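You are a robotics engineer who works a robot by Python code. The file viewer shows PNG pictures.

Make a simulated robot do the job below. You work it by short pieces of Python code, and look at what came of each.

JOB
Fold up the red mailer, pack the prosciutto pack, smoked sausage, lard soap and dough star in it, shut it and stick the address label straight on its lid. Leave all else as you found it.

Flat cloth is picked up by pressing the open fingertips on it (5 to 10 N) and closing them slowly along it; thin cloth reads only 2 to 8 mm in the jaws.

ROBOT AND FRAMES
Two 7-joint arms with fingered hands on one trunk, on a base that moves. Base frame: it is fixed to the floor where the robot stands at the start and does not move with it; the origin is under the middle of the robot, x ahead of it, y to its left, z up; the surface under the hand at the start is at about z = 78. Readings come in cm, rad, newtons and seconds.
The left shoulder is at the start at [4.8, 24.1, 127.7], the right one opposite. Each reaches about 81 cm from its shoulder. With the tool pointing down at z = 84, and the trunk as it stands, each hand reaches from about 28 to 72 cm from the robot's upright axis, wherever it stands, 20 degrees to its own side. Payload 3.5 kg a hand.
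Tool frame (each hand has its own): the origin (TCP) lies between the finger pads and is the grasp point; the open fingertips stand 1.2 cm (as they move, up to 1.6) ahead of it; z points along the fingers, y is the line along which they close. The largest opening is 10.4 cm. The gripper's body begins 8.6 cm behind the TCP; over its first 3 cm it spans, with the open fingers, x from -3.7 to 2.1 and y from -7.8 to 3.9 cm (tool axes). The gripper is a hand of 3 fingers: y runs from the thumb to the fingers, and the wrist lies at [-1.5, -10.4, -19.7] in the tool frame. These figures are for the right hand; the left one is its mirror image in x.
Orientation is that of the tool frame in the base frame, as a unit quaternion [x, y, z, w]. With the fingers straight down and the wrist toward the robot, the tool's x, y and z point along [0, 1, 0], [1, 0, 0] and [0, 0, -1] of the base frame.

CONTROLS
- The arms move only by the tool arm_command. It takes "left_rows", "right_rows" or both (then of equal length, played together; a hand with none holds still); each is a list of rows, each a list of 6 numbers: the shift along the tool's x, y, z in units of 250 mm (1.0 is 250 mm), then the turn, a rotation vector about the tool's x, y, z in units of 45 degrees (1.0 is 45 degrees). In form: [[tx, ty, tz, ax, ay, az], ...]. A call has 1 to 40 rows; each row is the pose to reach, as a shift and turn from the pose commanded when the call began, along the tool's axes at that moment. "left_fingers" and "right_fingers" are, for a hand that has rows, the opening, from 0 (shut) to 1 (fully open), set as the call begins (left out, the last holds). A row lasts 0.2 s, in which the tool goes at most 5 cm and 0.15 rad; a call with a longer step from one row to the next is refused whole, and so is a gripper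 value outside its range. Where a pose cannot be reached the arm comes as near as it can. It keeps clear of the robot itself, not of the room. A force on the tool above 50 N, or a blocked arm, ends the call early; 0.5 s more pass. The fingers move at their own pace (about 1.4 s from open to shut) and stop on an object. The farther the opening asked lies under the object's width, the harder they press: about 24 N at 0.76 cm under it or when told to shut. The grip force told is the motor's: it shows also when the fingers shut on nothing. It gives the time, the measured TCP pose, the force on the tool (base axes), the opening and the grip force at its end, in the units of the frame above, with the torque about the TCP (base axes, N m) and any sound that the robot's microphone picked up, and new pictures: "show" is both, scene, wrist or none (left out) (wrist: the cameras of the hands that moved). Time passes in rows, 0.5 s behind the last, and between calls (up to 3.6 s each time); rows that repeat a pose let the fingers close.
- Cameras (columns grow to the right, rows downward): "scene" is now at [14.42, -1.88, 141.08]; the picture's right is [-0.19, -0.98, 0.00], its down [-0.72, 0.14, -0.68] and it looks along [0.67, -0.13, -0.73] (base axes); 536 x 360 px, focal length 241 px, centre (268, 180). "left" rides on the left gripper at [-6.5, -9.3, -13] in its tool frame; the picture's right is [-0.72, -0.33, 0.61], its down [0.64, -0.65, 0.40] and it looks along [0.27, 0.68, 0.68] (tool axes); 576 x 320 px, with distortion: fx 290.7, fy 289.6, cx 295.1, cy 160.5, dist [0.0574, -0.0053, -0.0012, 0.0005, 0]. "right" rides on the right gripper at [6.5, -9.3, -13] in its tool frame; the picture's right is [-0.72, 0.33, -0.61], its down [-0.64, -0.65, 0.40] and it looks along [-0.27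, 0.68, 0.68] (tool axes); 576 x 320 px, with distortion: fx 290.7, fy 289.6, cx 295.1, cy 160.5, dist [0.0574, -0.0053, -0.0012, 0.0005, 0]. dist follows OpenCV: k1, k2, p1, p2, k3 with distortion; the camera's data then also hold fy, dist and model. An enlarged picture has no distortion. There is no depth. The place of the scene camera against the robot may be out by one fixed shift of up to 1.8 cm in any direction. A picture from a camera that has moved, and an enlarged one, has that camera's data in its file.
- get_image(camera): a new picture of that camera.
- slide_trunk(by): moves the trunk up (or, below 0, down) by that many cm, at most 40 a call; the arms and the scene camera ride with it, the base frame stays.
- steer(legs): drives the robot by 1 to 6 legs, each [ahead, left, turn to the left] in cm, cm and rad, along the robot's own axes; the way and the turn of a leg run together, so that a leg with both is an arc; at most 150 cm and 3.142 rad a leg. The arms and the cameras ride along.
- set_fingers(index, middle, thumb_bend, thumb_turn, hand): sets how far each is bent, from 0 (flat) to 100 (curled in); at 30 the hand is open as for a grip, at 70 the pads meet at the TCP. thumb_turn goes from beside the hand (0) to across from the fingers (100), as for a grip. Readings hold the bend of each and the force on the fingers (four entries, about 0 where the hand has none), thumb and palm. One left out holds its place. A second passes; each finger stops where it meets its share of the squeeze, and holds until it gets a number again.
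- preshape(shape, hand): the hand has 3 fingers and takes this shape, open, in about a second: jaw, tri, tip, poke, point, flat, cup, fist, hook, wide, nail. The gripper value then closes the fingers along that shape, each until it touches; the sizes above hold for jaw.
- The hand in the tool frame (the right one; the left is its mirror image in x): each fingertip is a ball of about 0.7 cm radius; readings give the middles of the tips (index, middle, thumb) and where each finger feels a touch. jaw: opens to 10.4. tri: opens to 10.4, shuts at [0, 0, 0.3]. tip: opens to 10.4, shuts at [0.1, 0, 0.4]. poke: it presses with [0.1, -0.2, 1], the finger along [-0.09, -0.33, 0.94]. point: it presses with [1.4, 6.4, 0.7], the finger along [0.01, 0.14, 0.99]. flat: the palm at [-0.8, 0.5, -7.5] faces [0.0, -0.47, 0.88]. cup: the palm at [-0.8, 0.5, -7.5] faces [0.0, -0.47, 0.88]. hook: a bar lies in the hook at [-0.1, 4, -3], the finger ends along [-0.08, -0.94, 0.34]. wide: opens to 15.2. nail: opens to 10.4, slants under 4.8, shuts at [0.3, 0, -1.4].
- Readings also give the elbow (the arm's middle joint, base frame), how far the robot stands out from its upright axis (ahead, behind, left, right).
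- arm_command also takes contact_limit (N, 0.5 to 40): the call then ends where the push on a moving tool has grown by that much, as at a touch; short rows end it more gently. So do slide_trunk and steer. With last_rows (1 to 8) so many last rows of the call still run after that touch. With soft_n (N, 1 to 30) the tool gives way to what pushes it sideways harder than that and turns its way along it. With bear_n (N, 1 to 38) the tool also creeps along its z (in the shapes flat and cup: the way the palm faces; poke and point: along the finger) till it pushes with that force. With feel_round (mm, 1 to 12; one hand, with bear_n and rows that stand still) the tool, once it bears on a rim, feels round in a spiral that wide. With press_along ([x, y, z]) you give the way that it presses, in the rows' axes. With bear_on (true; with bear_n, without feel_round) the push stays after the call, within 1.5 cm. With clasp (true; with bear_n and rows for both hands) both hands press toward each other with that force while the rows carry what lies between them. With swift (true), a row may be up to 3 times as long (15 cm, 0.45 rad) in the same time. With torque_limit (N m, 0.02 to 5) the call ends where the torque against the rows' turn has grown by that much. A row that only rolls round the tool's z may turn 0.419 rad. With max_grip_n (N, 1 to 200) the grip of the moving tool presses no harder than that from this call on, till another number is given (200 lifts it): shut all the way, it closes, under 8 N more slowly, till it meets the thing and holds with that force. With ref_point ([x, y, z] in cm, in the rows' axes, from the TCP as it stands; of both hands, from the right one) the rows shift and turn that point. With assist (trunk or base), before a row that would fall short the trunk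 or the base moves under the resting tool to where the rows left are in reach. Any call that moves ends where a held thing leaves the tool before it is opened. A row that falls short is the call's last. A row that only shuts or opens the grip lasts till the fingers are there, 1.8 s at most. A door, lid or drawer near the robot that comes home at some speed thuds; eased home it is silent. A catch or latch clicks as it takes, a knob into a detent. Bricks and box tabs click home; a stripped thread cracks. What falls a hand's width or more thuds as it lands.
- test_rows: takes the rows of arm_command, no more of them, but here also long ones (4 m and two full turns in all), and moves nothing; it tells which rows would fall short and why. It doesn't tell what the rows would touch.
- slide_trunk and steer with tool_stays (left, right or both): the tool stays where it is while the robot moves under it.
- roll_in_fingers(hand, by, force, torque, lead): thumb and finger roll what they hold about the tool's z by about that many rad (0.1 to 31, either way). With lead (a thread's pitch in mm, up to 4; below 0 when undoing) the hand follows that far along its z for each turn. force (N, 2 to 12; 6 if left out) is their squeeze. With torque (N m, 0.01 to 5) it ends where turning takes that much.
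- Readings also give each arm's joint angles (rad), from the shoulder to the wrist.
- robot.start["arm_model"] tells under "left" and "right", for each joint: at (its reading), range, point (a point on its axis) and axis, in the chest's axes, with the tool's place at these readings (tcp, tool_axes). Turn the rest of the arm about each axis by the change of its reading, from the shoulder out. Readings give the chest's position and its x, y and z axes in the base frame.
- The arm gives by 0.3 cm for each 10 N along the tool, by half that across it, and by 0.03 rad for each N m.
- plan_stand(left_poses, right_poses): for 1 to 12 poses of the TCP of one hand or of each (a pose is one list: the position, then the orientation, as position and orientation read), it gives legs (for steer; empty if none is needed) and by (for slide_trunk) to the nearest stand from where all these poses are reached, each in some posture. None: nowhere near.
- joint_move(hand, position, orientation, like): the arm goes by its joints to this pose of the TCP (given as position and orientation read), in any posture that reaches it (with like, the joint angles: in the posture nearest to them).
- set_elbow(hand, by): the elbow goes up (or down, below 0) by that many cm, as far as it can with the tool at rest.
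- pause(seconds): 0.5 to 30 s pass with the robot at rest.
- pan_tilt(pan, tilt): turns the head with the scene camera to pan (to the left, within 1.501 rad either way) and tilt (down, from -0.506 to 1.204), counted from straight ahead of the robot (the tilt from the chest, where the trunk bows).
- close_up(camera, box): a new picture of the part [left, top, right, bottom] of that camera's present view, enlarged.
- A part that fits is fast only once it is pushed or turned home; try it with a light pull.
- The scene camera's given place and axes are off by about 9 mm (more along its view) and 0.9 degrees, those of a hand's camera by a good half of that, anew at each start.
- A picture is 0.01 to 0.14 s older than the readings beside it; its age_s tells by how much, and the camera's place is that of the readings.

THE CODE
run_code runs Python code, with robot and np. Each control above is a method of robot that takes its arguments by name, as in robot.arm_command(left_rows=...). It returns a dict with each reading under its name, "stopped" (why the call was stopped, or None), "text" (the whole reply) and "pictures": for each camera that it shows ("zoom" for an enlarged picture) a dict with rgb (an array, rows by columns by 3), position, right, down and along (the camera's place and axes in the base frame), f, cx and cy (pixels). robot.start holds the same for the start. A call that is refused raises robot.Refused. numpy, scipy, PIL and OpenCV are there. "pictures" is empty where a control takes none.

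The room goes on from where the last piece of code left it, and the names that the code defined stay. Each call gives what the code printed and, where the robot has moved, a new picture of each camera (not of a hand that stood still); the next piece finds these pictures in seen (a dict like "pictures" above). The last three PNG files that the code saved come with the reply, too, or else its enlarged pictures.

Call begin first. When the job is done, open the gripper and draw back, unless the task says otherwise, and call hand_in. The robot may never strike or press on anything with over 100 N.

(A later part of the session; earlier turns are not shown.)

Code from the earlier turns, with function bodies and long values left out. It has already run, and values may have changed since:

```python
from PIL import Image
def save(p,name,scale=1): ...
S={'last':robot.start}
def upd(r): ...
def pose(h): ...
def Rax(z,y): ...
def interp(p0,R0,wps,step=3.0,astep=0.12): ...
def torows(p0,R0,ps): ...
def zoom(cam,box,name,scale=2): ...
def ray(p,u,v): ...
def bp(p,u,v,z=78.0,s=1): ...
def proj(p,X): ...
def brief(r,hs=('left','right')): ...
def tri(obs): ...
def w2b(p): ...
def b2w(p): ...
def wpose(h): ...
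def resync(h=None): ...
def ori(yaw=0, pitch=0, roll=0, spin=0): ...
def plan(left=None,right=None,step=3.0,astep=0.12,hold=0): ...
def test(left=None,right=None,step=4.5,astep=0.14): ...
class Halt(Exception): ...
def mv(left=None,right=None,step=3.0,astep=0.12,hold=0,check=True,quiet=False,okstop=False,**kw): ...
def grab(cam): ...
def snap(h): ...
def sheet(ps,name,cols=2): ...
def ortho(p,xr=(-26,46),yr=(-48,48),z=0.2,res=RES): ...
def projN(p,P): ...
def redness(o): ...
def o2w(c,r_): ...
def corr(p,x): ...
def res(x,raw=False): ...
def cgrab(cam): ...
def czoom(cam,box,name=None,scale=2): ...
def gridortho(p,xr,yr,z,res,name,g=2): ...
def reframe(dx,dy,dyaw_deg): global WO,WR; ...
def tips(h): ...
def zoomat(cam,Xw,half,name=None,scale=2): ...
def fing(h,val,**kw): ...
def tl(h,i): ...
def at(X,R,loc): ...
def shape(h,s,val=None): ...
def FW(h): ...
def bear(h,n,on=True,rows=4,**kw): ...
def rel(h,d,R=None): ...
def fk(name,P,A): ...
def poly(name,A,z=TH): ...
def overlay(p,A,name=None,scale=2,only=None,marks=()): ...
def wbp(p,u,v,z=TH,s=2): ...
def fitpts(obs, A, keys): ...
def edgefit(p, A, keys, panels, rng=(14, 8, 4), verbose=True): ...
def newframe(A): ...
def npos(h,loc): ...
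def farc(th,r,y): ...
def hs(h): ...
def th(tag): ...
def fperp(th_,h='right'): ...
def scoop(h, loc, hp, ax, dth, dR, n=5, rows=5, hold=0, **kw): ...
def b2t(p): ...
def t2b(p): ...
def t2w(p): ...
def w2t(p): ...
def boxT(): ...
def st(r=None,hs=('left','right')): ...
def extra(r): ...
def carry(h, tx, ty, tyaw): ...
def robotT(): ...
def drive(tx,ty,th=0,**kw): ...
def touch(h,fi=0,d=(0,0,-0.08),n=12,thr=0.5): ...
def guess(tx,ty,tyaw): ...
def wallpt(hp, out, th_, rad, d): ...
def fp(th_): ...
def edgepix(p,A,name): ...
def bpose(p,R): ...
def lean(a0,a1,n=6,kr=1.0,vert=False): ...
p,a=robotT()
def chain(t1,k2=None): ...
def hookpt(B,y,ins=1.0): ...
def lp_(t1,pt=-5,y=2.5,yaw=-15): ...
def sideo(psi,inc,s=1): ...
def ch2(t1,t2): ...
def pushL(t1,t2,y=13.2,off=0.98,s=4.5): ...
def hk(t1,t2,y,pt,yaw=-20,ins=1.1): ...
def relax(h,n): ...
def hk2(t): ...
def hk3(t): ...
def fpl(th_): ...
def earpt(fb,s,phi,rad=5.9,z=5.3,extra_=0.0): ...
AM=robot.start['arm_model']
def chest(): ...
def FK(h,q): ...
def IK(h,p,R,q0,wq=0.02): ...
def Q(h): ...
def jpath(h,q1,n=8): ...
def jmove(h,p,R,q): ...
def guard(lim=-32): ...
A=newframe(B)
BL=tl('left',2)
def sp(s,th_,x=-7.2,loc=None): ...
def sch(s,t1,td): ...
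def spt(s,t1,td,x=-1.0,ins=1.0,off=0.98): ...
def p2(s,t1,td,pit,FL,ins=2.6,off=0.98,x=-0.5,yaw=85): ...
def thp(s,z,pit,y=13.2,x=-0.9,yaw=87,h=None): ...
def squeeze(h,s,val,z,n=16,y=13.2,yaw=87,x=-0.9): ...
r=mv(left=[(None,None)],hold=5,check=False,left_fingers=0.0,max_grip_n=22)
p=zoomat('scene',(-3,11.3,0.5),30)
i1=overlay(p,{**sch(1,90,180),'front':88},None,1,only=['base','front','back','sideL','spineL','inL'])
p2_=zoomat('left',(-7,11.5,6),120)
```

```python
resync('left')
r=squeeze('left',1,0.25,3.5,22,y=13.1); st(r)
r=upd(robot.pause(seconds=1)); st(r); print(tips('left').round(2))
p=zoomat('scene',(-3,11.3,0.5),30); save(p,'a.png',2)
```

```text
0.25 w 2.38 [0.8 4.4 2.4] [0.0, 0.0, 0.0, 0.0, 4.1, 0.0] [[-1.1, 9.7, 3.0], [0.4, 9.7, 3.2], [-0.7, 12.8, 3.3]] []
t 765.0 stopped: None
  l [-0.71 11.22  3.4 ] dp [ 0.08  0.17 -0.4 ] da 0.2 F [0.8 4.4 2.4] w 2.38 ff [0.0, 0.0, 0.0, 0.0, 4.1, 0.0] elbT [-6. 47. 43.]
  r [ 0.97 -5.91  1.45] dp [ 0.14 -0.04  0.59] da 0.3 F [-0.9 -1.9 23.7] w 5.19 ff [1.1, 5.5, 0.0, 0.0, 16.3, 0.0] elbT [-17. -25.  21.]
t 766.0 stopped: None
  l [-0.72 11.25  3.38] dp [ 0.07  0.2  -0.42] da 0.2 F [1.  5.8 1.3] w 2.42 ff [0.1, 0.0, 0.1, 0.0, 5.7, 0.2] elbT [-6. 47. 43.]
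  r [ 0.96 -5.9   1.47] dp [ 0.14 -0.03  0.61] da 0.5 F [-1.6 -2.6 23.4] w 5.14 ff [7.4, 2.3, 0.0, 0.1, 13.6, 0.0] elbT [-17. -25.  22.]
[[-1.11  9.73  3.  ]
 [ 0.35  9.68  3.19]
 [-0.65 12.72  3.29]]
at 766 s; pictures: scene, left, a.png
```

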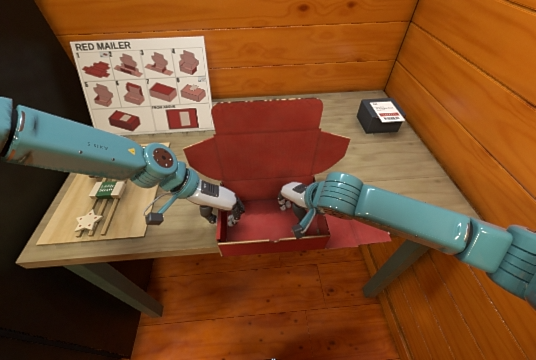

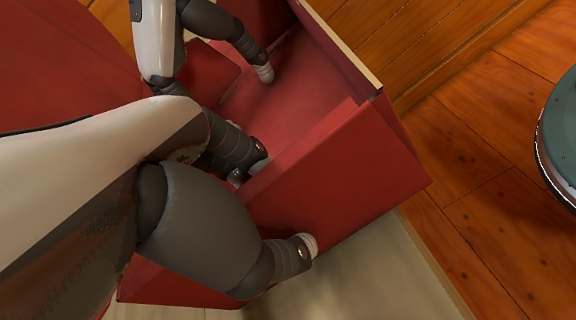

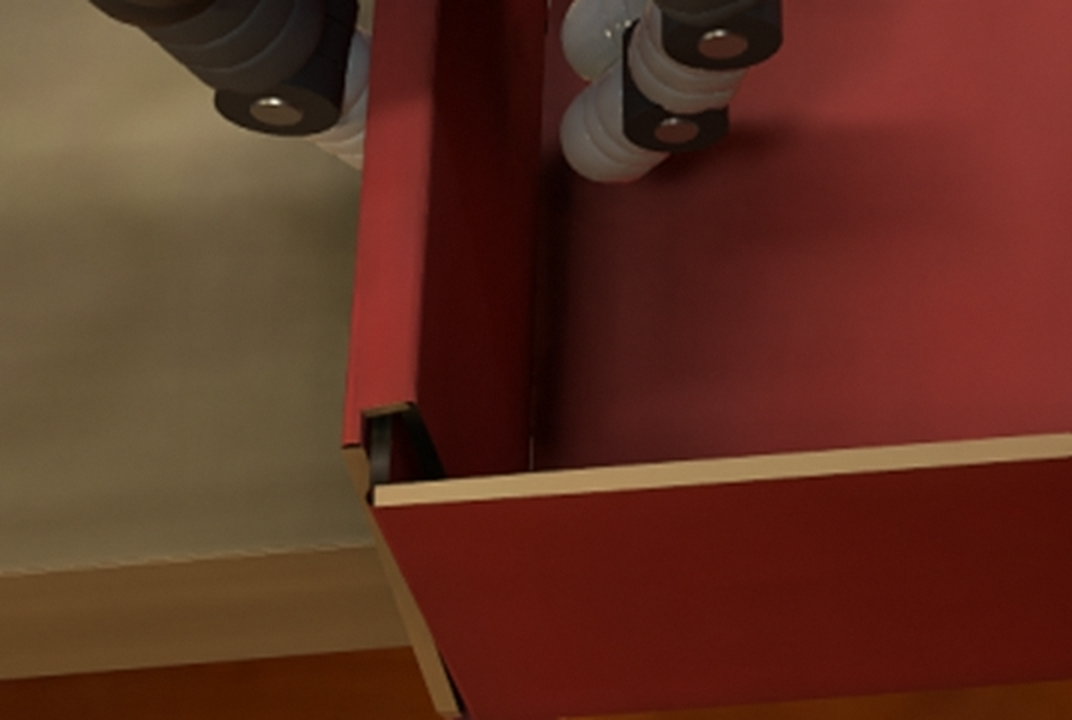

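```python
r=mv(left=[((-0.7,11.9,3.4),None)],step=0.4,hold=2,check=False,left_fingers=0.4); print(tips('left').round(2))
r=mv(left=[((-0.7,11.9,14),None),((-1,20,18),ori(-80,10))],step=2.5)
p=zoomat('scene',(0,11.3,3),50); i1=overlay(p,{**sch(1,90,180),'front':84},None,2,only=['base','front','back','sideL','spineL','inL']); save(p,'a.png',2); Image.fromarray(i1).save('b.png')
```

```text
t 767.2 stopped: None
  l [-0.74 11.91  3.08] dp [-0.04  0.01 -0.32] da 0.2 F [0.1 0.1 0.4] w 4.07 ff [0.0, 0.0, 0.1, 0.0, 0.0, 0.0] elbT [-7. 47. 43.]
[[-1.22  9.08  2.69]
 [ 0.58  9.36  2.71]
 [-0.87 14.75  2.8 ]]
t 769.5 stopped: None
  l [-0.92 19.96 17.7 ] dp [ 0.08 -0.04 -0.3 ] da 0.4 F [ 0.   0.4 -0.2] w 4.07 ff [0.0, 0.0, 0.1, 0.1, 0.1, 0.0] elbT [-15.  60.  47.]
at 770 s; pictures: scene, left, a.png, b.png
```

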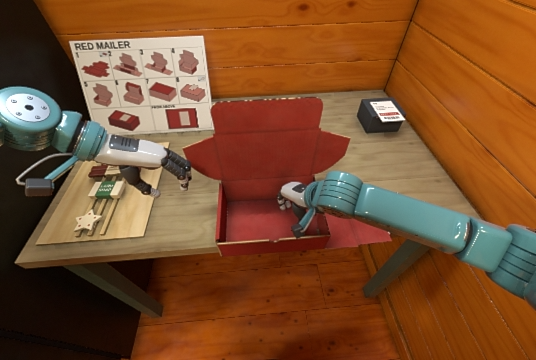

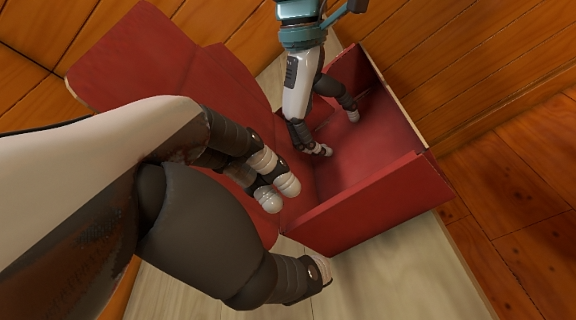

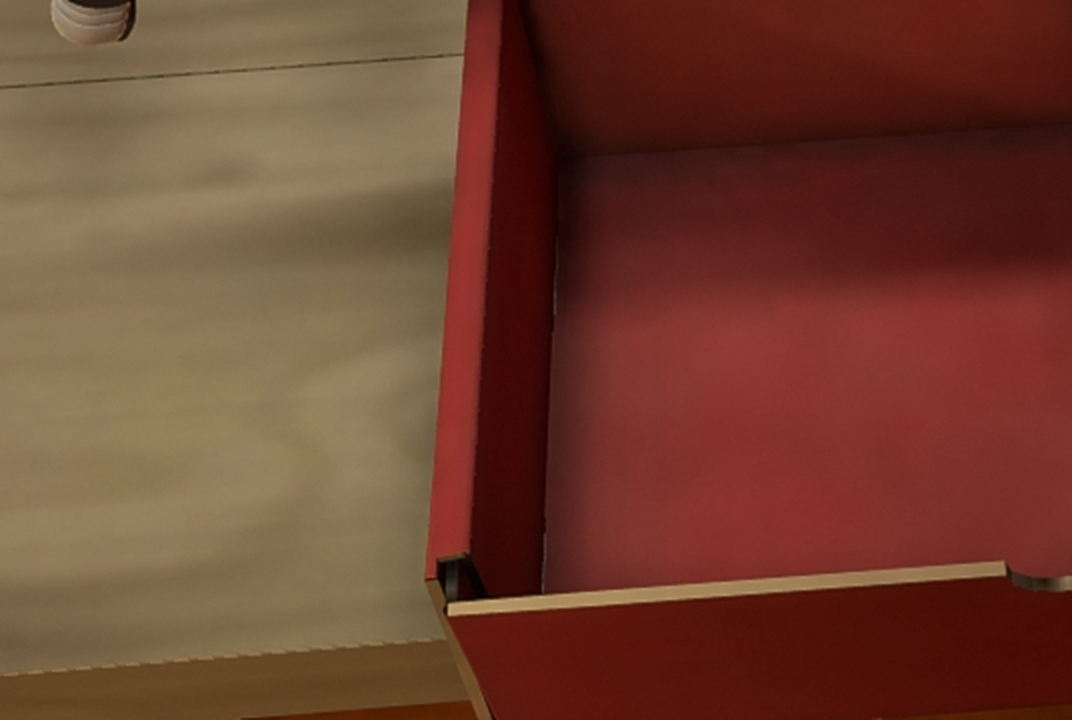

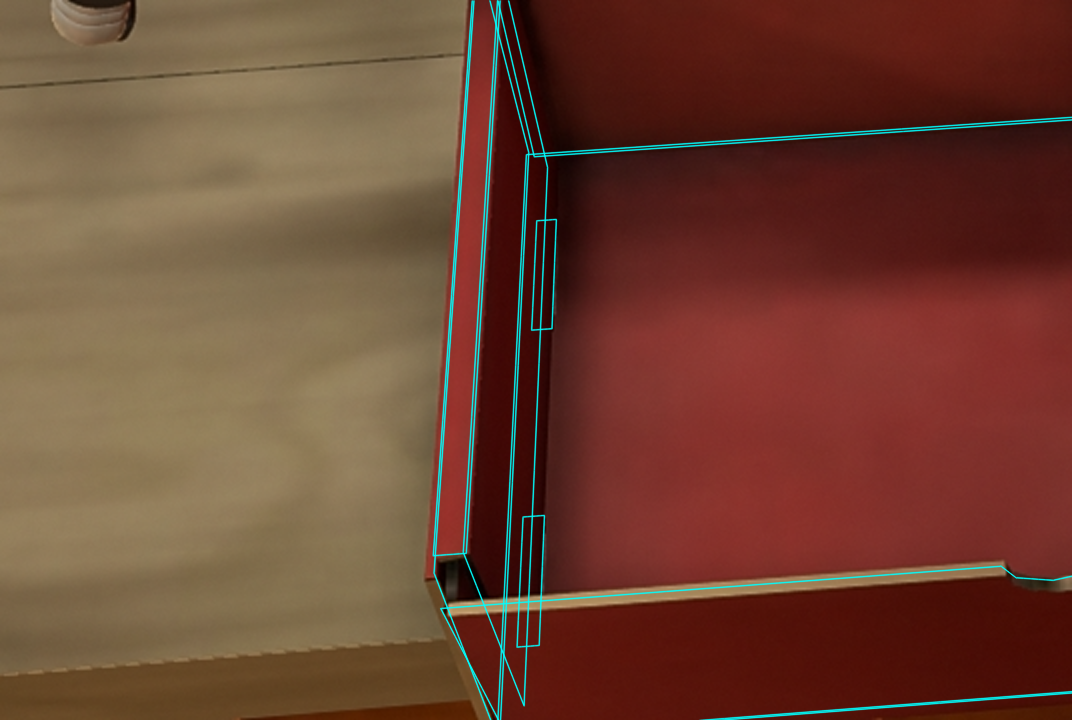

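```python
LOG=[]; KNOWN=set(S['last'].keys())
def upd(r):
    LOG.append(r.get('text',''))
    for l in r.get('text','').split('\n'):
        if any(w in l.lower() for w in ('sound','click','thud','heard','crack','mic')): print('  ** ',r.get('t'),l)
    if 'left_position' in r and 'right_position' in r: S['last']=r
    else: S['last']={**S['last'],**{k:v for k,v in r.items() if k!='pictures'}}
    return r
fing('left',0.5); upd(robot.pause(seconds=0.5))
FL=(tl('left',0)+tl('left',1))/2
mv(left=[at((0.5,11.85,13),ori(-90,-10),FL),at((0.5,11.85,9.9),ori(-90,-10),FL)],quiet=True)
r=touch('left',d=(0,0,-0.1),n=12,thr=0.8)
for k in range(3):
    r=mv(left=[rel('left',(0,0,-0.15))],hold=1,check=False,quiet=True); print(tips('left').round(2).tolist(),FW('left').round(1),r['left_finger forces'])
p=zoomat('scene',(0,11.3,3),50); save(p,'a.png',2)
```

```text
left touch after 4 [-0.3  11.86  9.28] [2.3, 0.0, 0.0, 0.0, 0.0, 0.0] [[-1.01, 3.34, 1.18], None, None] [-0.56  3.23  0.39]
[[-0.31, 11.81, 9.32], [1.36, 11.7, 9.4], [0.28, 18.26, 10.51]] [1.6 0.4 5.5] [5.9, 0.1, 0.0, 0.0, 0.0, 0.0]
[[-0.42, 11.66, 9.26], [1.25, 11.55, 9.34], [0.14, 18.12, 10.44]] [-1.   0.6  7.7] [7.4, 0.6, 0.1, 0.0, 0.1, 0.1]
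[[-0.42, 11.65, 9.27], [1.25, 11.54, 9.35], [0.16, 18.11, 10.42]] [-0.6  1.2 11.5] [10.6, 0.0, 0.0, 0.0, 0.0, 0.0]
at 778 s; pictures: scene, left, a.png
```

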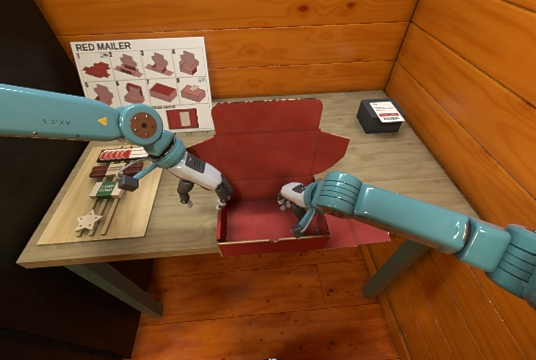

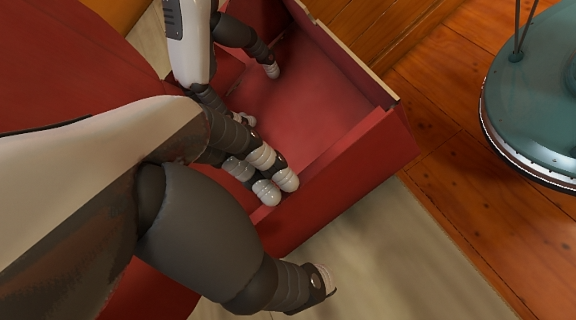

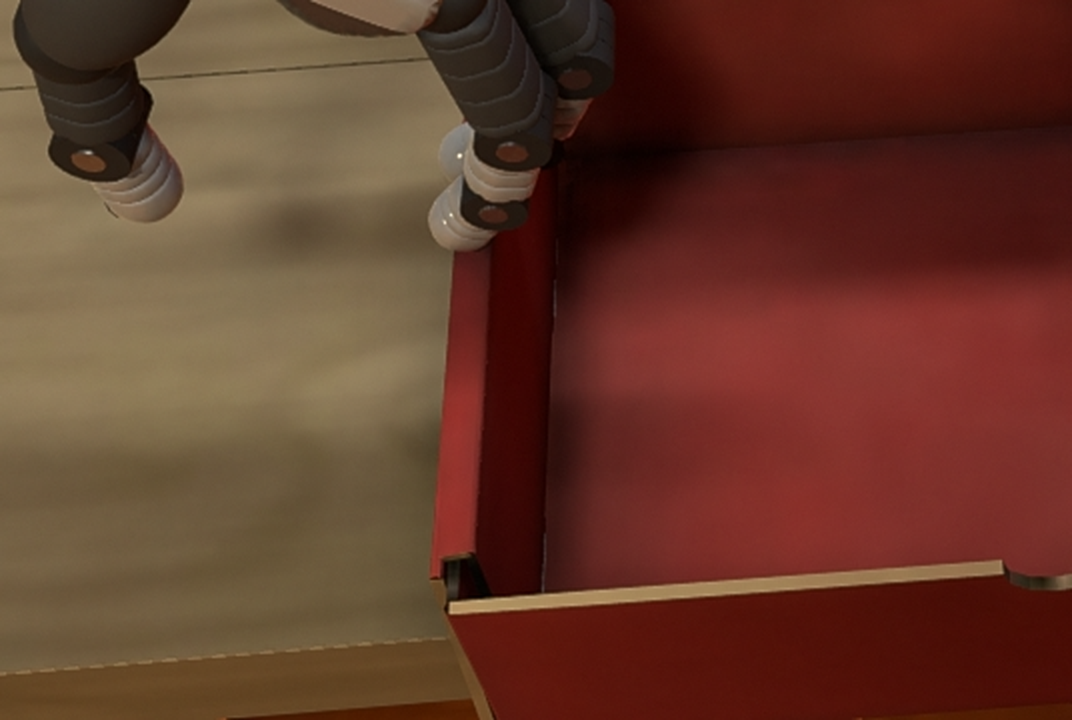

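```python
resync('left'); mv(left=[rel('left',(0,0,3.5))],quiet=True,check=False)
resync('right'); mv(right=[((0.9,-6,8),None),((-2,-9,19),None)],quiet=True)
mv(left=[((1,11.85,13),ori(-90,0)),((1,11.85,4.8),ori(-90,0))],left_fingers=0.4,quiet=True)
r=fing('left',0.0,max_grip_n=16); r=upd(robot.pause(seconds=1.5)); st(r); print(tips('left').round(2))
print(robotT(),boxT())
```

```text
t 786.7 stopped: None
  l [ 1.11 12.08  4.12] dp [ 0.11  0.23 -0.68] da 1.0 F [ 0.1 -0.6 -0.3] w 0.94 ff [9.8, 1.9, 0.0, 0.0, 11.3, 0.1] elbT [-8. 50. 39.]
  r [-2.16 -9.21 17.72] dp [-0.16 -0.21 -1.28] da 0.3 F [ 0.2 -0.1  0.5] w 5.23 ff [0.0, 0.0, 0.0, 0.0, 0.1, 0.1] elbT [-16. -29.  28.]
[[ 0.6  11.16  3.73]
 [ 2.22 11.05  3.79]
 [ 1.07 12.95  4.03]]
(array([-42.34,  14.15]), np.float64(-0.09765979267891449)) (array([ 5.63, 10.34]), -0.56)
at 787 s; pictures: scene, right, left
```

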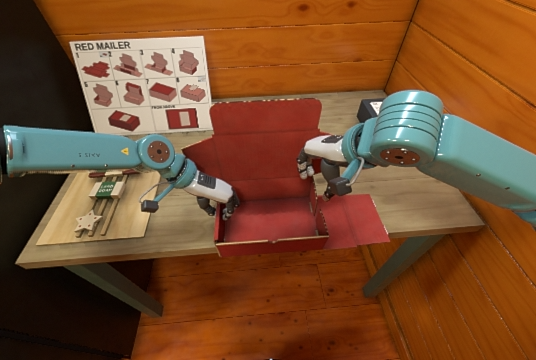

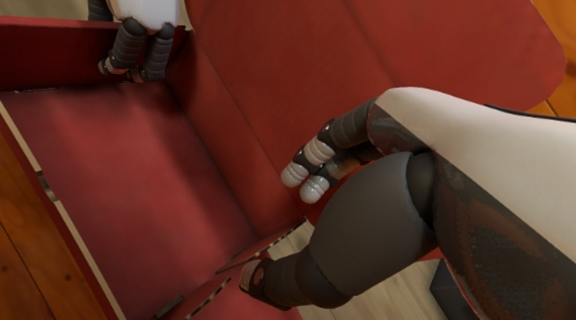

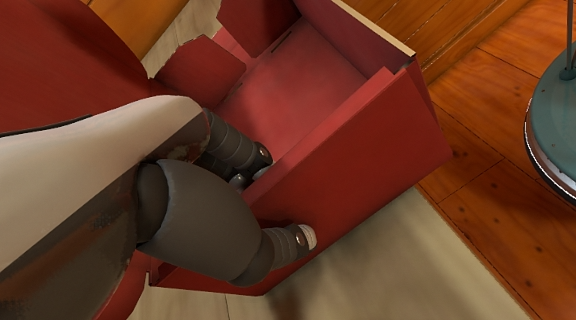

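```python
resync()
p=zoomat('right',(-4,11.3,0.5),55); save(p,'a.png',2)
drive(-42.3,23.2)
g=guess(5.63,10.34+robotT()[0][1]-14.15,-0.56); A.update(sch(1,90,180)); A['front']=84; A.update(g)
p=cgrab('scene'); overlay(p,A,'b.png',2)
```

```text
t 788.1 stopped: None
  l [ 0.92 21.1   4.16] dp [0. 0. 0.] da 0.0 F [0.4 0.2 0. ] w 0.93 ff [9.1, 2.9, 0.1, 0.0, 12.1, 0.1] elbT [-8. 59. 39.]
  r [-2.27 -0.11 17.78] dp [0. 0. 0.] da 0.0 F [-0.1 -0.2  0.2] w 5.23 ff [0.0, 0.0, 0.1, 0.0, 0.0, 0.0] elbT [-15. -20.  28.]
robot (array([-42.32,  23.03]), np.float64(0.1888191048864958))
at 788 s; pictures: scene, right, left, a.png, b.png
```

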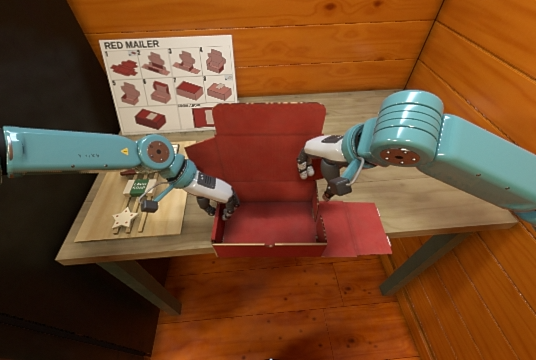

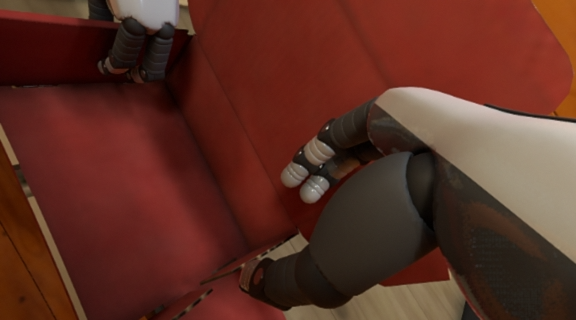

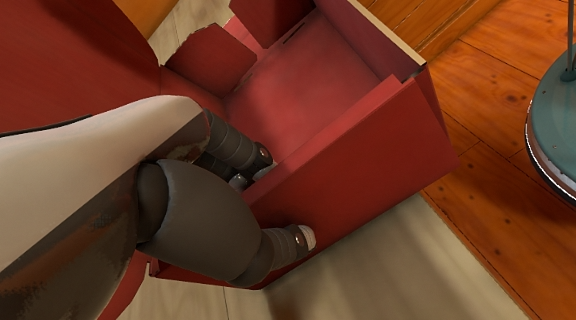

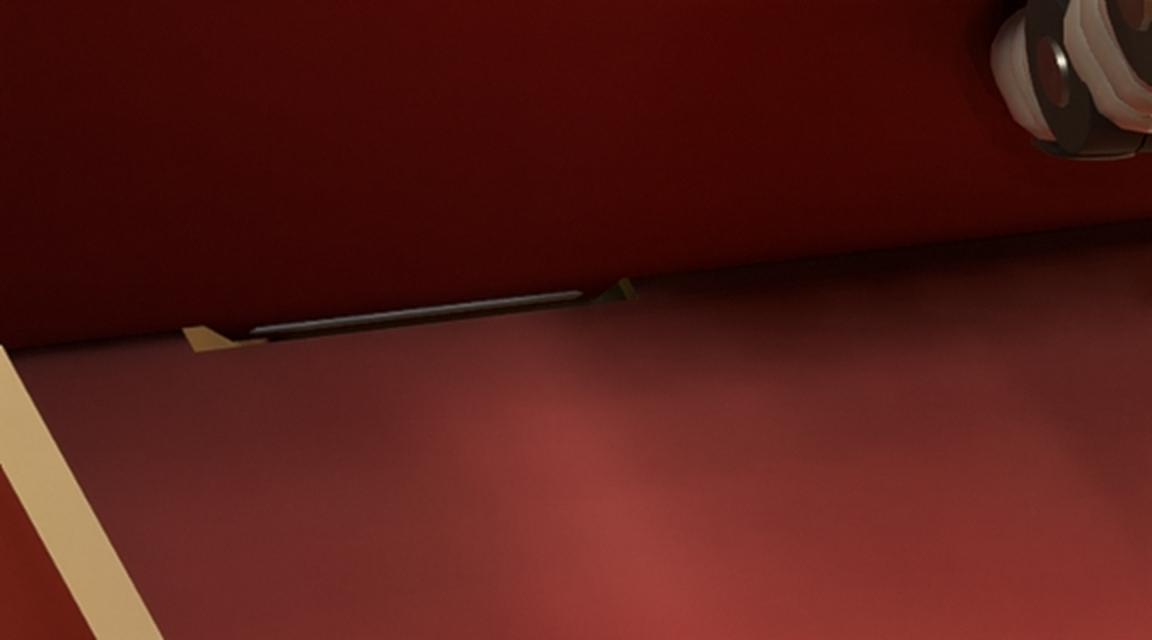

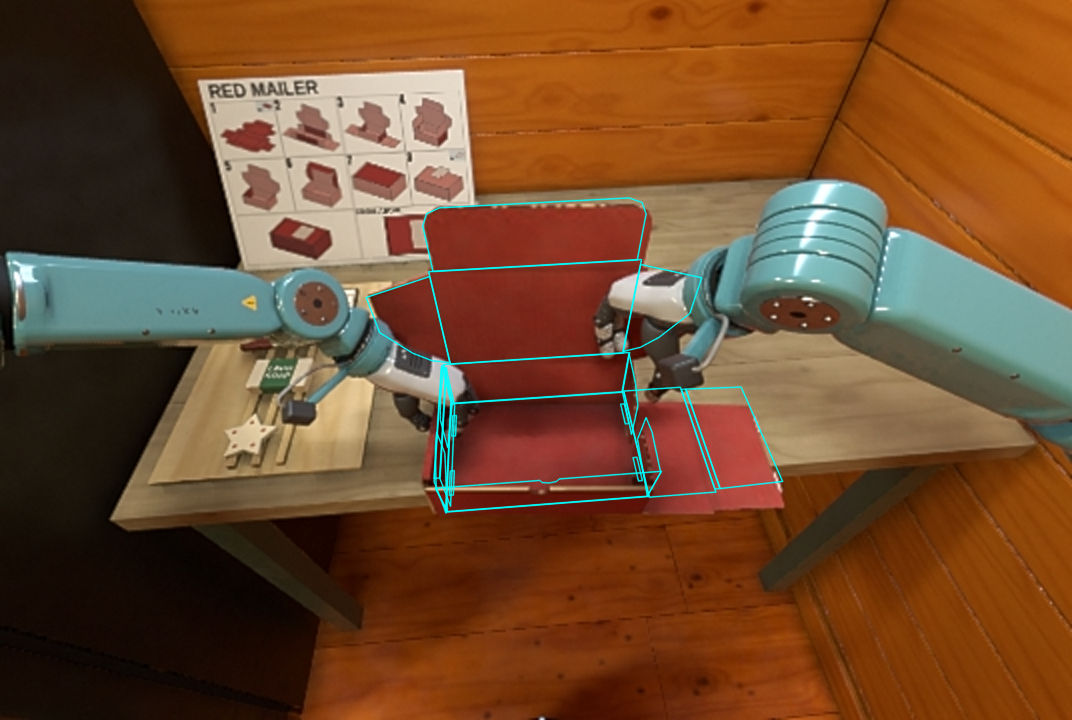

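```python
r=mv(left=[(None,None)],hold=3,check=False,left_fingers=0.4,max_grip_n=30,quiet=True)
mv(left=[rel('left',(0,0,11)),rel('left',(-3,6,16),ori(-60,5))],right=[rel('right',(-5,-10,0)),rel('right',(-14,-20,-3),ori(8,28))],quiet=True); guard()
p=cgrab('scene'); x,y,a=A['pose']; A['pose']=(x-1.0,y+0.3,a-4)
A=edgefit(p,A,['pose'],['sideR','inR','front','dustL','dustR','tuck'],rng=(8,5,3))
overlay(p,A,'a.png',2); st()
```

```text
right hand would fall short: row 4, 5, 6, 7, 8 (row 4: joint 4 at its end (1 is at the shoulder); short by 1.2 cm and 0.052 rad; the last pose is in reach with the trunk moved by 5.0 cm; with assist the robot looks for a place from which the rows are in reach)
Traceback (most recent call last):
  File "code112", line 2, in <module>
    mv(left=[rel('left',(0,0,11)),rel('left',(-3,6,16),ori(-60,5))],right=[rel('right',(-5,-10,0)),rel('right',(-14,-20,-3),ori(8,28))],quiet=True); guard()
    ~~^^^^^^^^^^^^^^^^^^^^^^^^^^^^^^^^^^^^^^^^^^^^^^^^^^^^^^^^^^^^^^^^^^^^^^^^^^^^^^^^^^^^^^^^^^^^^^^^^^^^^^^^^^^^^^^^^^^^^^^^^^^^^^^^^^^^^^^^^^^^^
  File "code12", line 49, in mv
    if not t.startswith('every row is in reach'): print(t); raise Halt('not in reach')
                                                            ^^^^^^^^^^^^^^^^^^^^^^^^^^
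Halt: not in reach
at 790 s; pictures: scene, left
```

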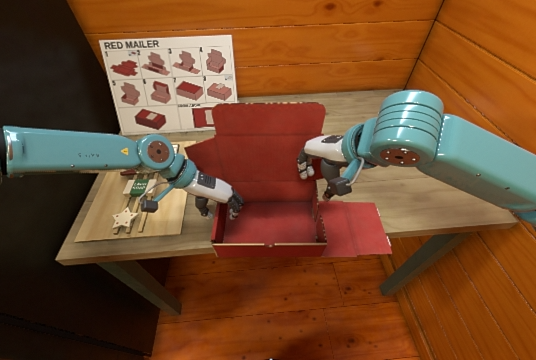

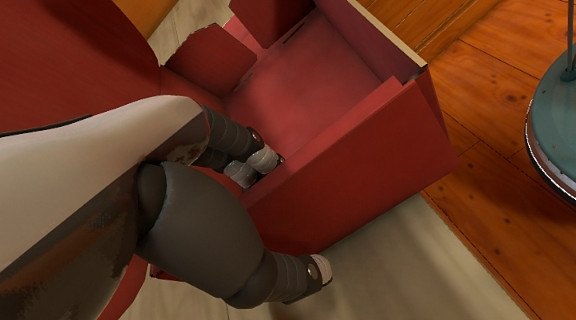

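```python
mv(left=[rel('left',(0,0,11)),rel('left',(-1,6,13),ori(-60,5))],right=[rel('right',(0,-10,0)),rel('right',(0,-24,-4),ori(8,10))],quiet=True); guard()
p=cgrab('scene'); x,y,a=A['pose']; A['pose']=(x-1.0,y+0.3,a-4)
A=edgefit(p,A,['pose'],['sideR','inR','front','dustL','dustR','tuck'],rng=(8,5,3))
overlay(p,A,'a.png',2); st()
```

```text
{'pose': [-1.04, 9.44, -4.33]} n 154 med 0.41
t 792.6 stopped: None
  l [-0.05 27.11 17.27] dp [0.03 0.01 0.11] da 0.4 F [ 0.5  0.9 -0.1] w 4.04 ff [0.0, 0.0, 0.0, 0.1, 0.0, 0.0] elbT [-14.  65.  52.]
  r [ -2.31 -24.26  13.83] dp [-0.04 -0.15  0.05] da 0.3 F [ 0.3  0.4 -0.3] w 5.23 ff [0.0, 0.1, 0.0, 0.0, 0.0, 0.0] elbT [-33. -31.  41.]
at 793 s; pictures: scene, right, left, a.png
```

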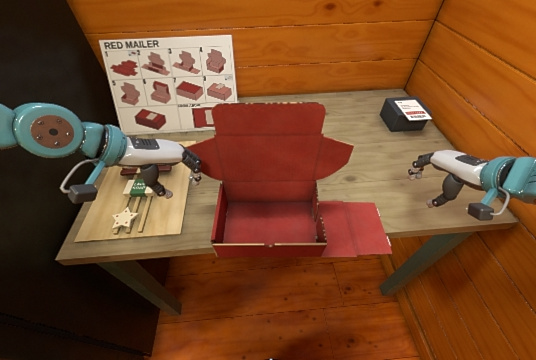

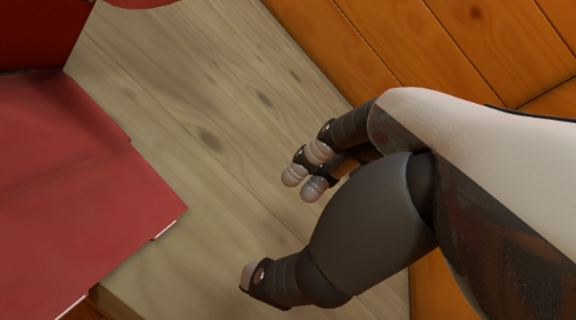

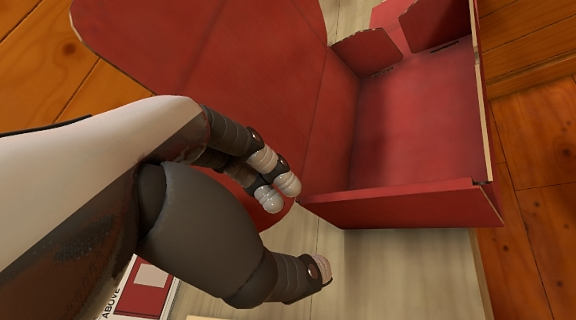

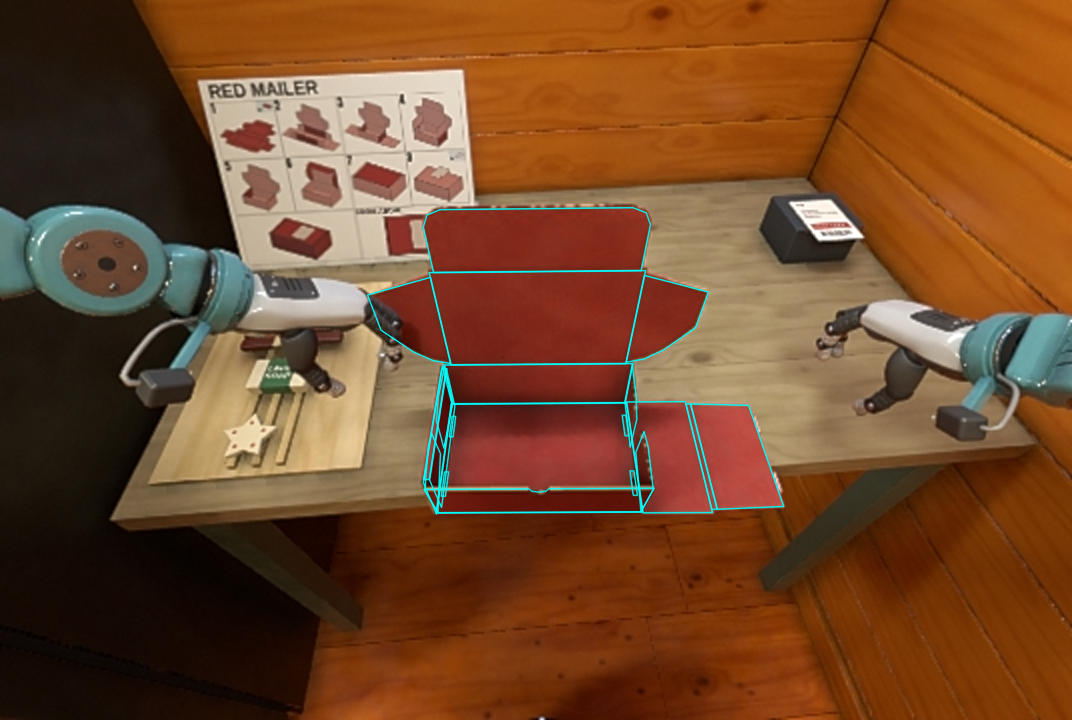

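```python
A=newframe(A); resync(); print(boxT(),Q('left'),Q('right'))
print(test(left=[((0,15,18),ori(-40,0)),((0.9,3.5,14),ori(-25,0)),((0.9,3.5,2),ori(-25,0))]))
shape('right','nail',0.4); r=upd(robot.set_fingers(hand='right',index=95)); upd(robot.pause(seconds=1)); hs('right')
BR=tl('right',2); print(BL,BR)
```

```text
(array([ 4.68, 19.79]), -4.89) [ 2.32  0.7  -2.56  1.97 -0.9   0.19  2.67] [ 0.6   1.6  -0.83  2.21  0.68 -0.62  0.96]
left hand would fall short: row 1, 2, 3, 4, 5, 6, 7, 8, 9 (row 1: joint 3, 7 at its end (1 is at the shoulder); short by 0.4 cm and 0.035 rad; another posture of the arm reaches the last pose; with assist the robot looks for a place from which the rows are in reach)
fingers [88.0, 93.0, 42.0, 100.0] [[0.48, -0.62, -3.63], [-0.94, -0.4, -4.66], [-0.04, -2.94, -1.47]] 1.77 [0.0, 0.0, 0.0, 0.0, 0.0, 0.0]
[-0.11 -2.89 -1.51] [-0.04 -2.94 -1.47]
at 798 s; pictures: scene, right
```

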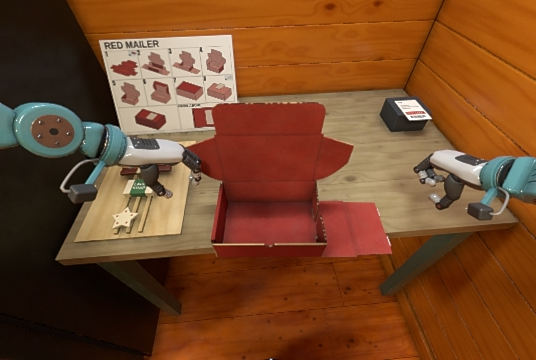

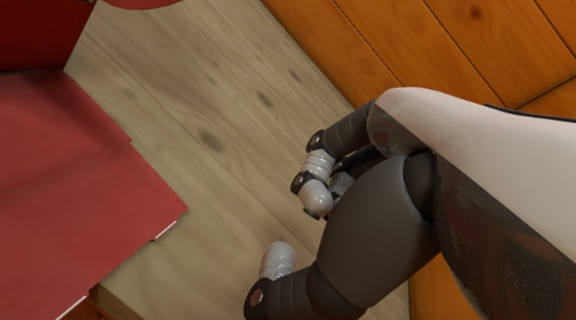

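```python
q0=np.array([0.857,0.606,-1.162,1.859,0.464,-1.114,0.749])
tp,tR=np.array([-2,20,20.]),ori(-35,0)
q1,e=IK('left',tp,tR,q0); print(q1.round(2),e); jpath('left',q1); print(np.array(AM['left']['range']))
```

```text
[ 1.12  0.92 -0.9   2.15  1.14 -1.3   0.38] 2.797053467880937e-05
tcp [-0. 18. 17.] cam [-11.  23.  29.] wr [-6. 29. 36.] elbT [-14.  65.  53.]
tcp [ 1. 10. 21.] cam [-11.  18.  30.] wr [-6. 25. 35.] elbT [-13.  66.  49.]
tcp [ 4.  6. 25.] cam [-10.  14.  30.] wr [-7. 23. 35.] elbT [-12.  66.  46.]
tcp [ 6.  6. 28.] cam [-9. 12. 32.] wr [-7. 22. 36.] elbT [-12.  66.  43.]
tcp [ 8.  8. 28.] cam [-8. 12. 32.] wr [-8. 21. 37.] elbT [-12.  67.  41.]
tcp [ 9. 11. 27.] cam [-8. 12. 33.] wr [-8. 22. 37.] elbT [-13.  68.  38.]
tcp [ 7. 15. 25.] cam [-8. 14. 33.] wr [-9. 23. 38.] elbT [-14.  68.  35.]
tcp [ 3. 17. 22.] cam [-10.  17.  33.] wr [-9. 25. 39.] elbT [-16.  69.  33.]
tcp [-2. 20. 20.] cam [-13.  20.  33.] wr [-10.  27.  40.] elbT [-18.  70.  31.]
[[-1.15  2.97]
 [-0.4   2.57]
 [-2.57  2.57]
 [ 0.03  2.51]
 [-2.86  2.86]
 [-2.01  2.01]
 [-3.    3.  ]]
at 798 s; pictures: none, as the robot has not moved
```

```python
drive(-58.3,23.0)
tp,tR=np.array([-17,8,20.]),ori(-22,0)
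q1,e=IK('left',tp,tR,q0); print(q1.round(2),e); jpath('left',q1,4)
jmove('left',tp,tR,q1)
```

```text
t 799.8 stopped: None
  l [-16.28  16.34  17.32] dp [0. 0. 0.] da 0.0 F [-0.4 -0.1  0.4] w 4.04 ff [0.0, 0.0, 0.0, 0.0, 0.0, 0.1] elbT [-30.  65.  53.]
  r [-14.67 -35.05  13.79] dp [0. 0. 0.] da 0.0 F [ 0.5 -0.7 -0.9] w 2.36 ff [0.1, 0.0, 0.0, 0.0, 0.0, 0.0] elbT [-49. -31.  40.]
robot (array([-58.42,  22.93]), np.float64(-0.04036401316583211))
[ 1.19  0.52 -1.03  2.13  0.79 -1.6   0.83] 1.849814107630132e-05
tcp [-16.  16.  17.] cam [-27.  21.  29.] wr [-22.  27.  36.] elbT [-30.  65.  53.]
tcp [-12.   2.  25.] cam [-26.  11.  30.] wr [-23.  19.  35.] elbT [-27.  64.  47.]
tcp [-9. -1. 29.] cam [-25.   4.  32.] wr [-25.  14.  36.] elbT [-25.  62.  41.]
tcp [-9.  3. 26.] cam [-25.   2.  33.] wr [-26.  12.  38.] elbT [-25.  61.  35.]
tcp [-17.   8.  20.] cam [-28.   5.  33.] wr [-26.  13.  40.] elbT [-27.  60.  28.]
t 802.9 stopped: None
  l [-17.1    8.11  20.  ] dp [0. 0. 0.] da 0.0 F [-0.   0.4 -0.1] w 4.03 ff [0.1, 0.0, 0.0, 0.0, 0.0, 0.1] elbT [-27.  60.  29.]
[ 1.2   0.53 -1.03  2.13  0.79 -1.59  0.83]
at 803 s; pictures: scene, right, left
```

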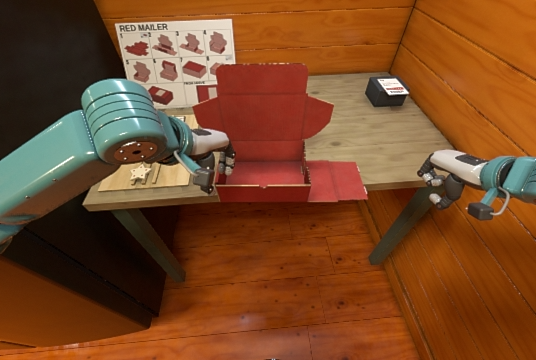

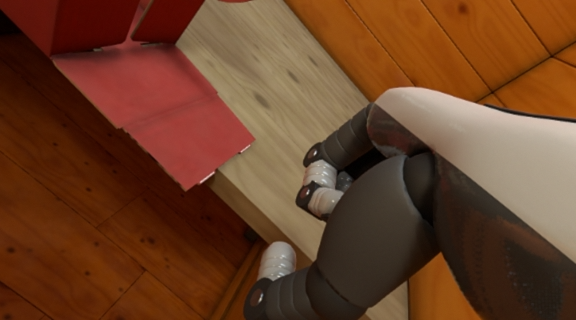

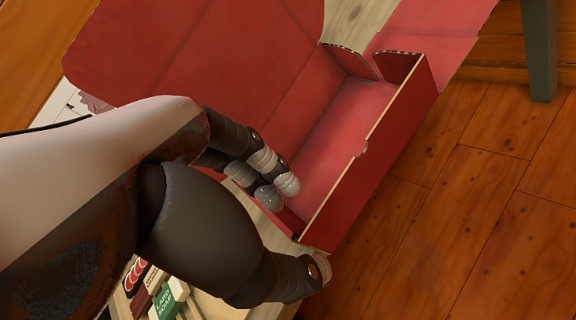

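```python
drive(-43.6,21.0); guard()
mv(left=[((0.9,3.5,14),ori(-25,0)),((0.9,3.5,2.3),ori(-25,0))],left_fingers=0.5)
r=bear('left',24,rows=6)
p=cgrab('scene'); B=edgefit(p,A,['pose'],['sideR','inR','front','dustR','tuck'],rng=(5,3)); overlay(p,B,'a.png',2)
R8=ori(8,28)
pathR=[at((-11,-19.4,6),R8,BR),at((-10.3,-19.4,-1.4),R8,BR),at((-7.0,-19.3,-1.4),R8,BR)]+[sp(-1,t,x=-7.0,loc=BR) for t in (0,15,30,45,58)]
print(test(right=[((-6,-25,10),ori(8,20))]+pathR))
```

```text
t 804.6 stopped: None
  l [-2.21  7.38 19.9 ] dp [0. 0. 0.] da 0.0 F [0.4 0.2 0. ] w 4.03 ff [0.0, 0.0, 0.0, 0.0, 0.1, 0.0] elbT [-12.  58.  29.]
  r [  0.15 -35.77  13.74] dp [0. 0. 0.] da 0.0 F [-0.5 -1.2 -0.2] w 2.36 ff [0.1, 0.0, 0.0, 0.0, 0.0, 0.0] elbT [-34. -33.  40.]
robot (array([-43.7 ,  21.64]), np.float64(-0.09765979267891449))
elbow in -33.06031838579331 [-34.15 -32.92  40.22]
t 808.4 stopped: None
  l [1.02 3.51 2.34] dp [0.12 0.01 0.04] da 0.2 F [-0.1 -0.4  0.2] w 4.96 ff [0.0, 0.1, 0.0, 0.0, 0.0, 0.1] elbT [-15.  55.  21.]
t 810.4 stopped: None
  l [1.14 3.26 1.46] dp [-0.04  0.04  0.71] da 0.6 F [-2.9  2.9 23.8] w 5.17 ff [9.2, 2.3, 0.1, 0.1, 13.0, 0.0] elbT [-15.  54.  21.]
{'pose': [-0.05, -0.03, 0.05]} n 135 med 0.42
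right hand would fall short: row 3 (row 3: joint 4 at its end (1 is at the shoulder); short by 0.7 cm and 0.017 rad; another posture of the arm reaches the last pose; with assist the robot looks for a place from which the rows are in reach)
at 810 s; pictures: scene, right, left, a.png
```

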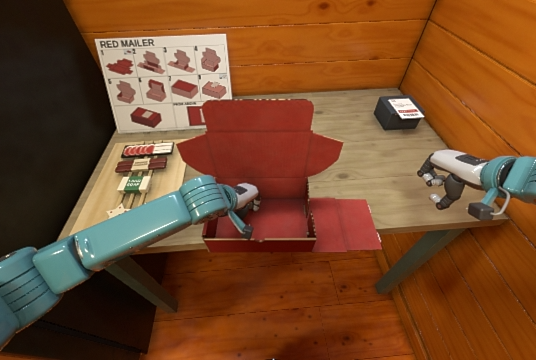

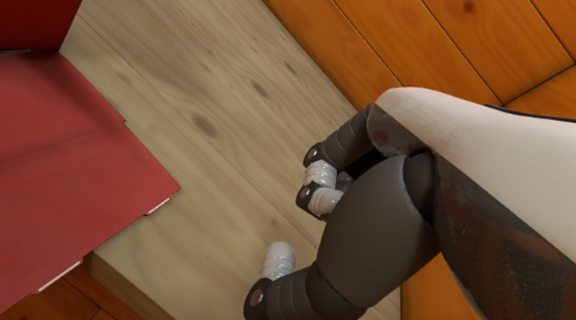

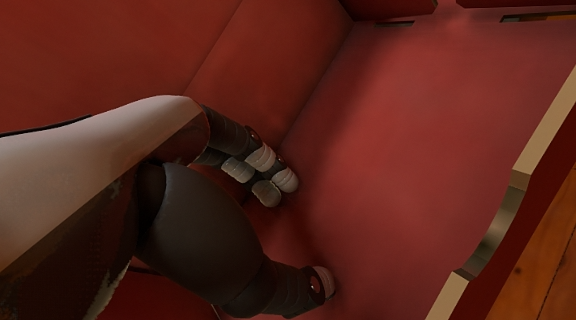

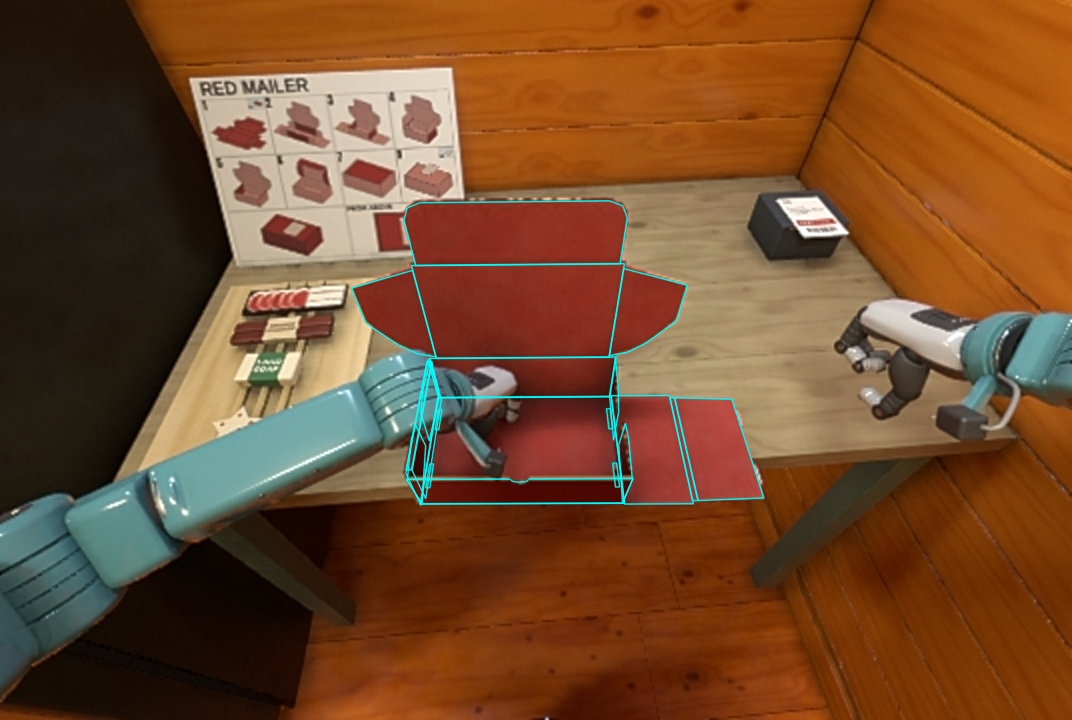

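```python
pathR=[at((-7,-23,5),R8,BR),at((-10.0,-19.4,2),R8,BR),at((-10.0,-19.4,-1.4),R8,BR),at((-7.0,-19.3,-1.4),R8,BR)]
mv(right=pathR[:3]); mv(right=pathR[3:],step=1.0); print(tips('right').round(1))
p=zoomat('scene',(-6,-19,0),70); save(p,'a.png',2)
```

```text
t 812.9 stopped: None
  r [ -6.7  -18.84  -1.23] dp [0.06 0.06 0.09] da 0.1 F [0.1 0.  0.2] w 2.36 ff [0.0, 0.1, 0.0, 0.1, 0.0, 0.1] elbT [-31. -25.  21.]
t 814.3 stopped: None
  r [ -3.77 -18.73  -1.24] dp [-0.01  0.07  0.08] da 0.1 F [1.2 0.7 0.8] w 2.36 ff [0.0, 0.0, 0.0, 0.0, 0.0, 0.0] elbT [-30. -25.  21.]
[[ -7.1 -18.8   2.6]
 [ -6.2 -20.    2.7]
 [ -7.  -19.2  -1.3]]
at 814 s; pictures: scene, right, a.png
```

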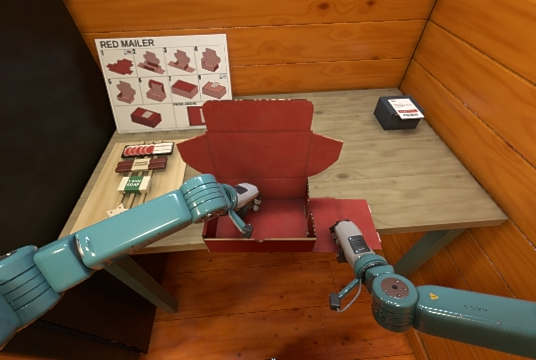

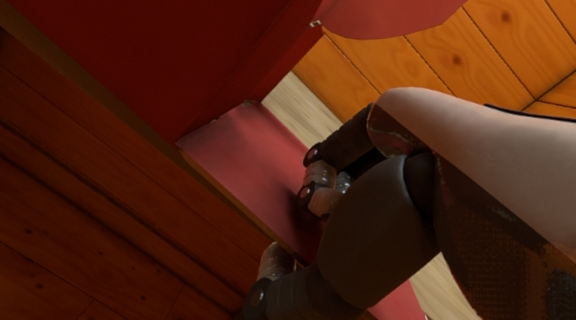

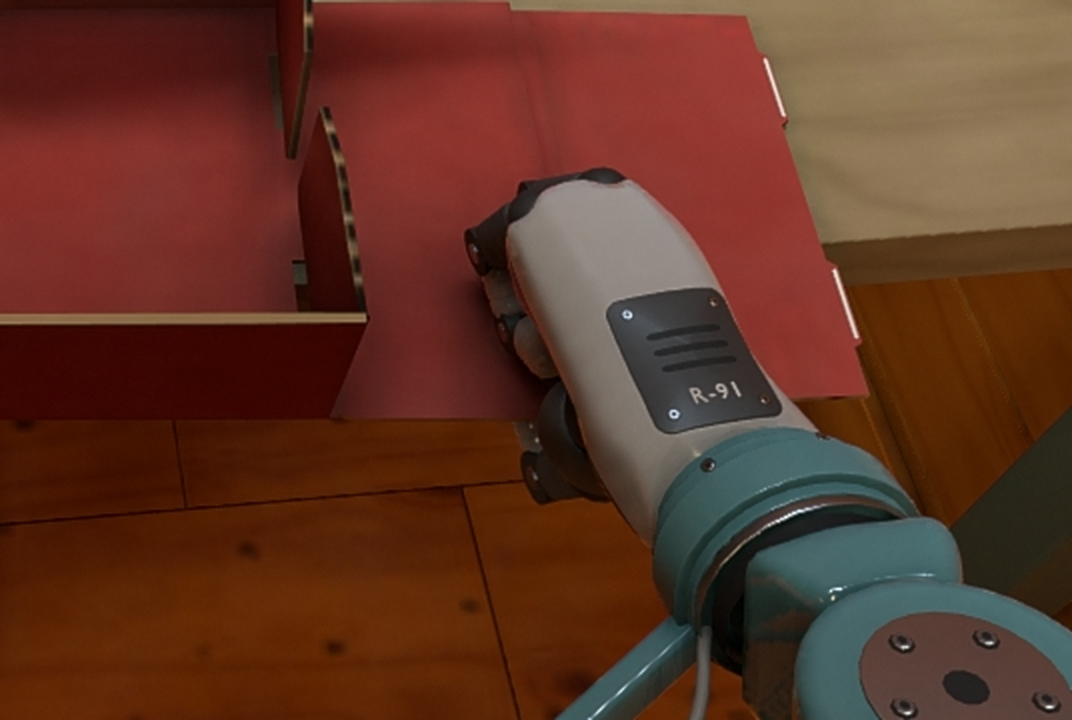

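```python
for t in (0,10,20,30,40,50,58):
    r=mv(right=[sp(-1,t,x=-7.2,loc=BR)],step=0.9,quiet=True); print(t,FW('right').round(1),r['right_finger forces'],FW('left').round(1),b2t(r['right_elbow']).round(0))
p=zoomat('scene',(-2,-15,5),90); i1=overlay(p,sch(-1,58,0),None,1,only=['base','front','back','sideR','spineR','inR']); sheet([p,i1],'a.png',1)
```

```text
0 [-1.   1.2  0.1] [0.0, 0.0, 0.0, 0.0, 0.4, 0.1] [-1.   2.5 23.5] [-30. -25.  21.]
10 [-0.2  0.4 -2.5] [0.1, 0.1, 0.0, 0.0, 1.6, 0.0] [-0.2  2.  23.2] [-30. -25.  22.]
20 [ 0.3  0.3 -1.6] [0.1, 0.0, 0.0, 0.0, 2.0, 0.0] [ 0.6  0.1 23.3] [-29. -26.  22.]
30 [ 0.8  0.1 -3. ] [0.0, 0.0, 0.0, 0.1, 2.3, 0.1] [ 0.9 -1.8 21.7] [-29. -25.  21.]
40 [-0.5 -0.4 -2.6] [0.0, 0.0, 0.0, 0.0, 2.0, 0.1] [ 0.6 -0.7 24.3] [-28. -24.  21.]
50 [ 0.8 -0.8 -2.7] [0.1, 0.0, 0.0, 0.1, 2.0, 0.0] [ 1.7 -3.5 24. ] [-26. -23.  20.]
58 [ 0.6 -1.7 -0.9] [0.1, 0.1, 0.0, 0.0, 1.8, 0.0] [ 3.5 -3.  24. ] [-26. -22.  19.]
at 820 s; pictures: scene, right, left, a.png
```

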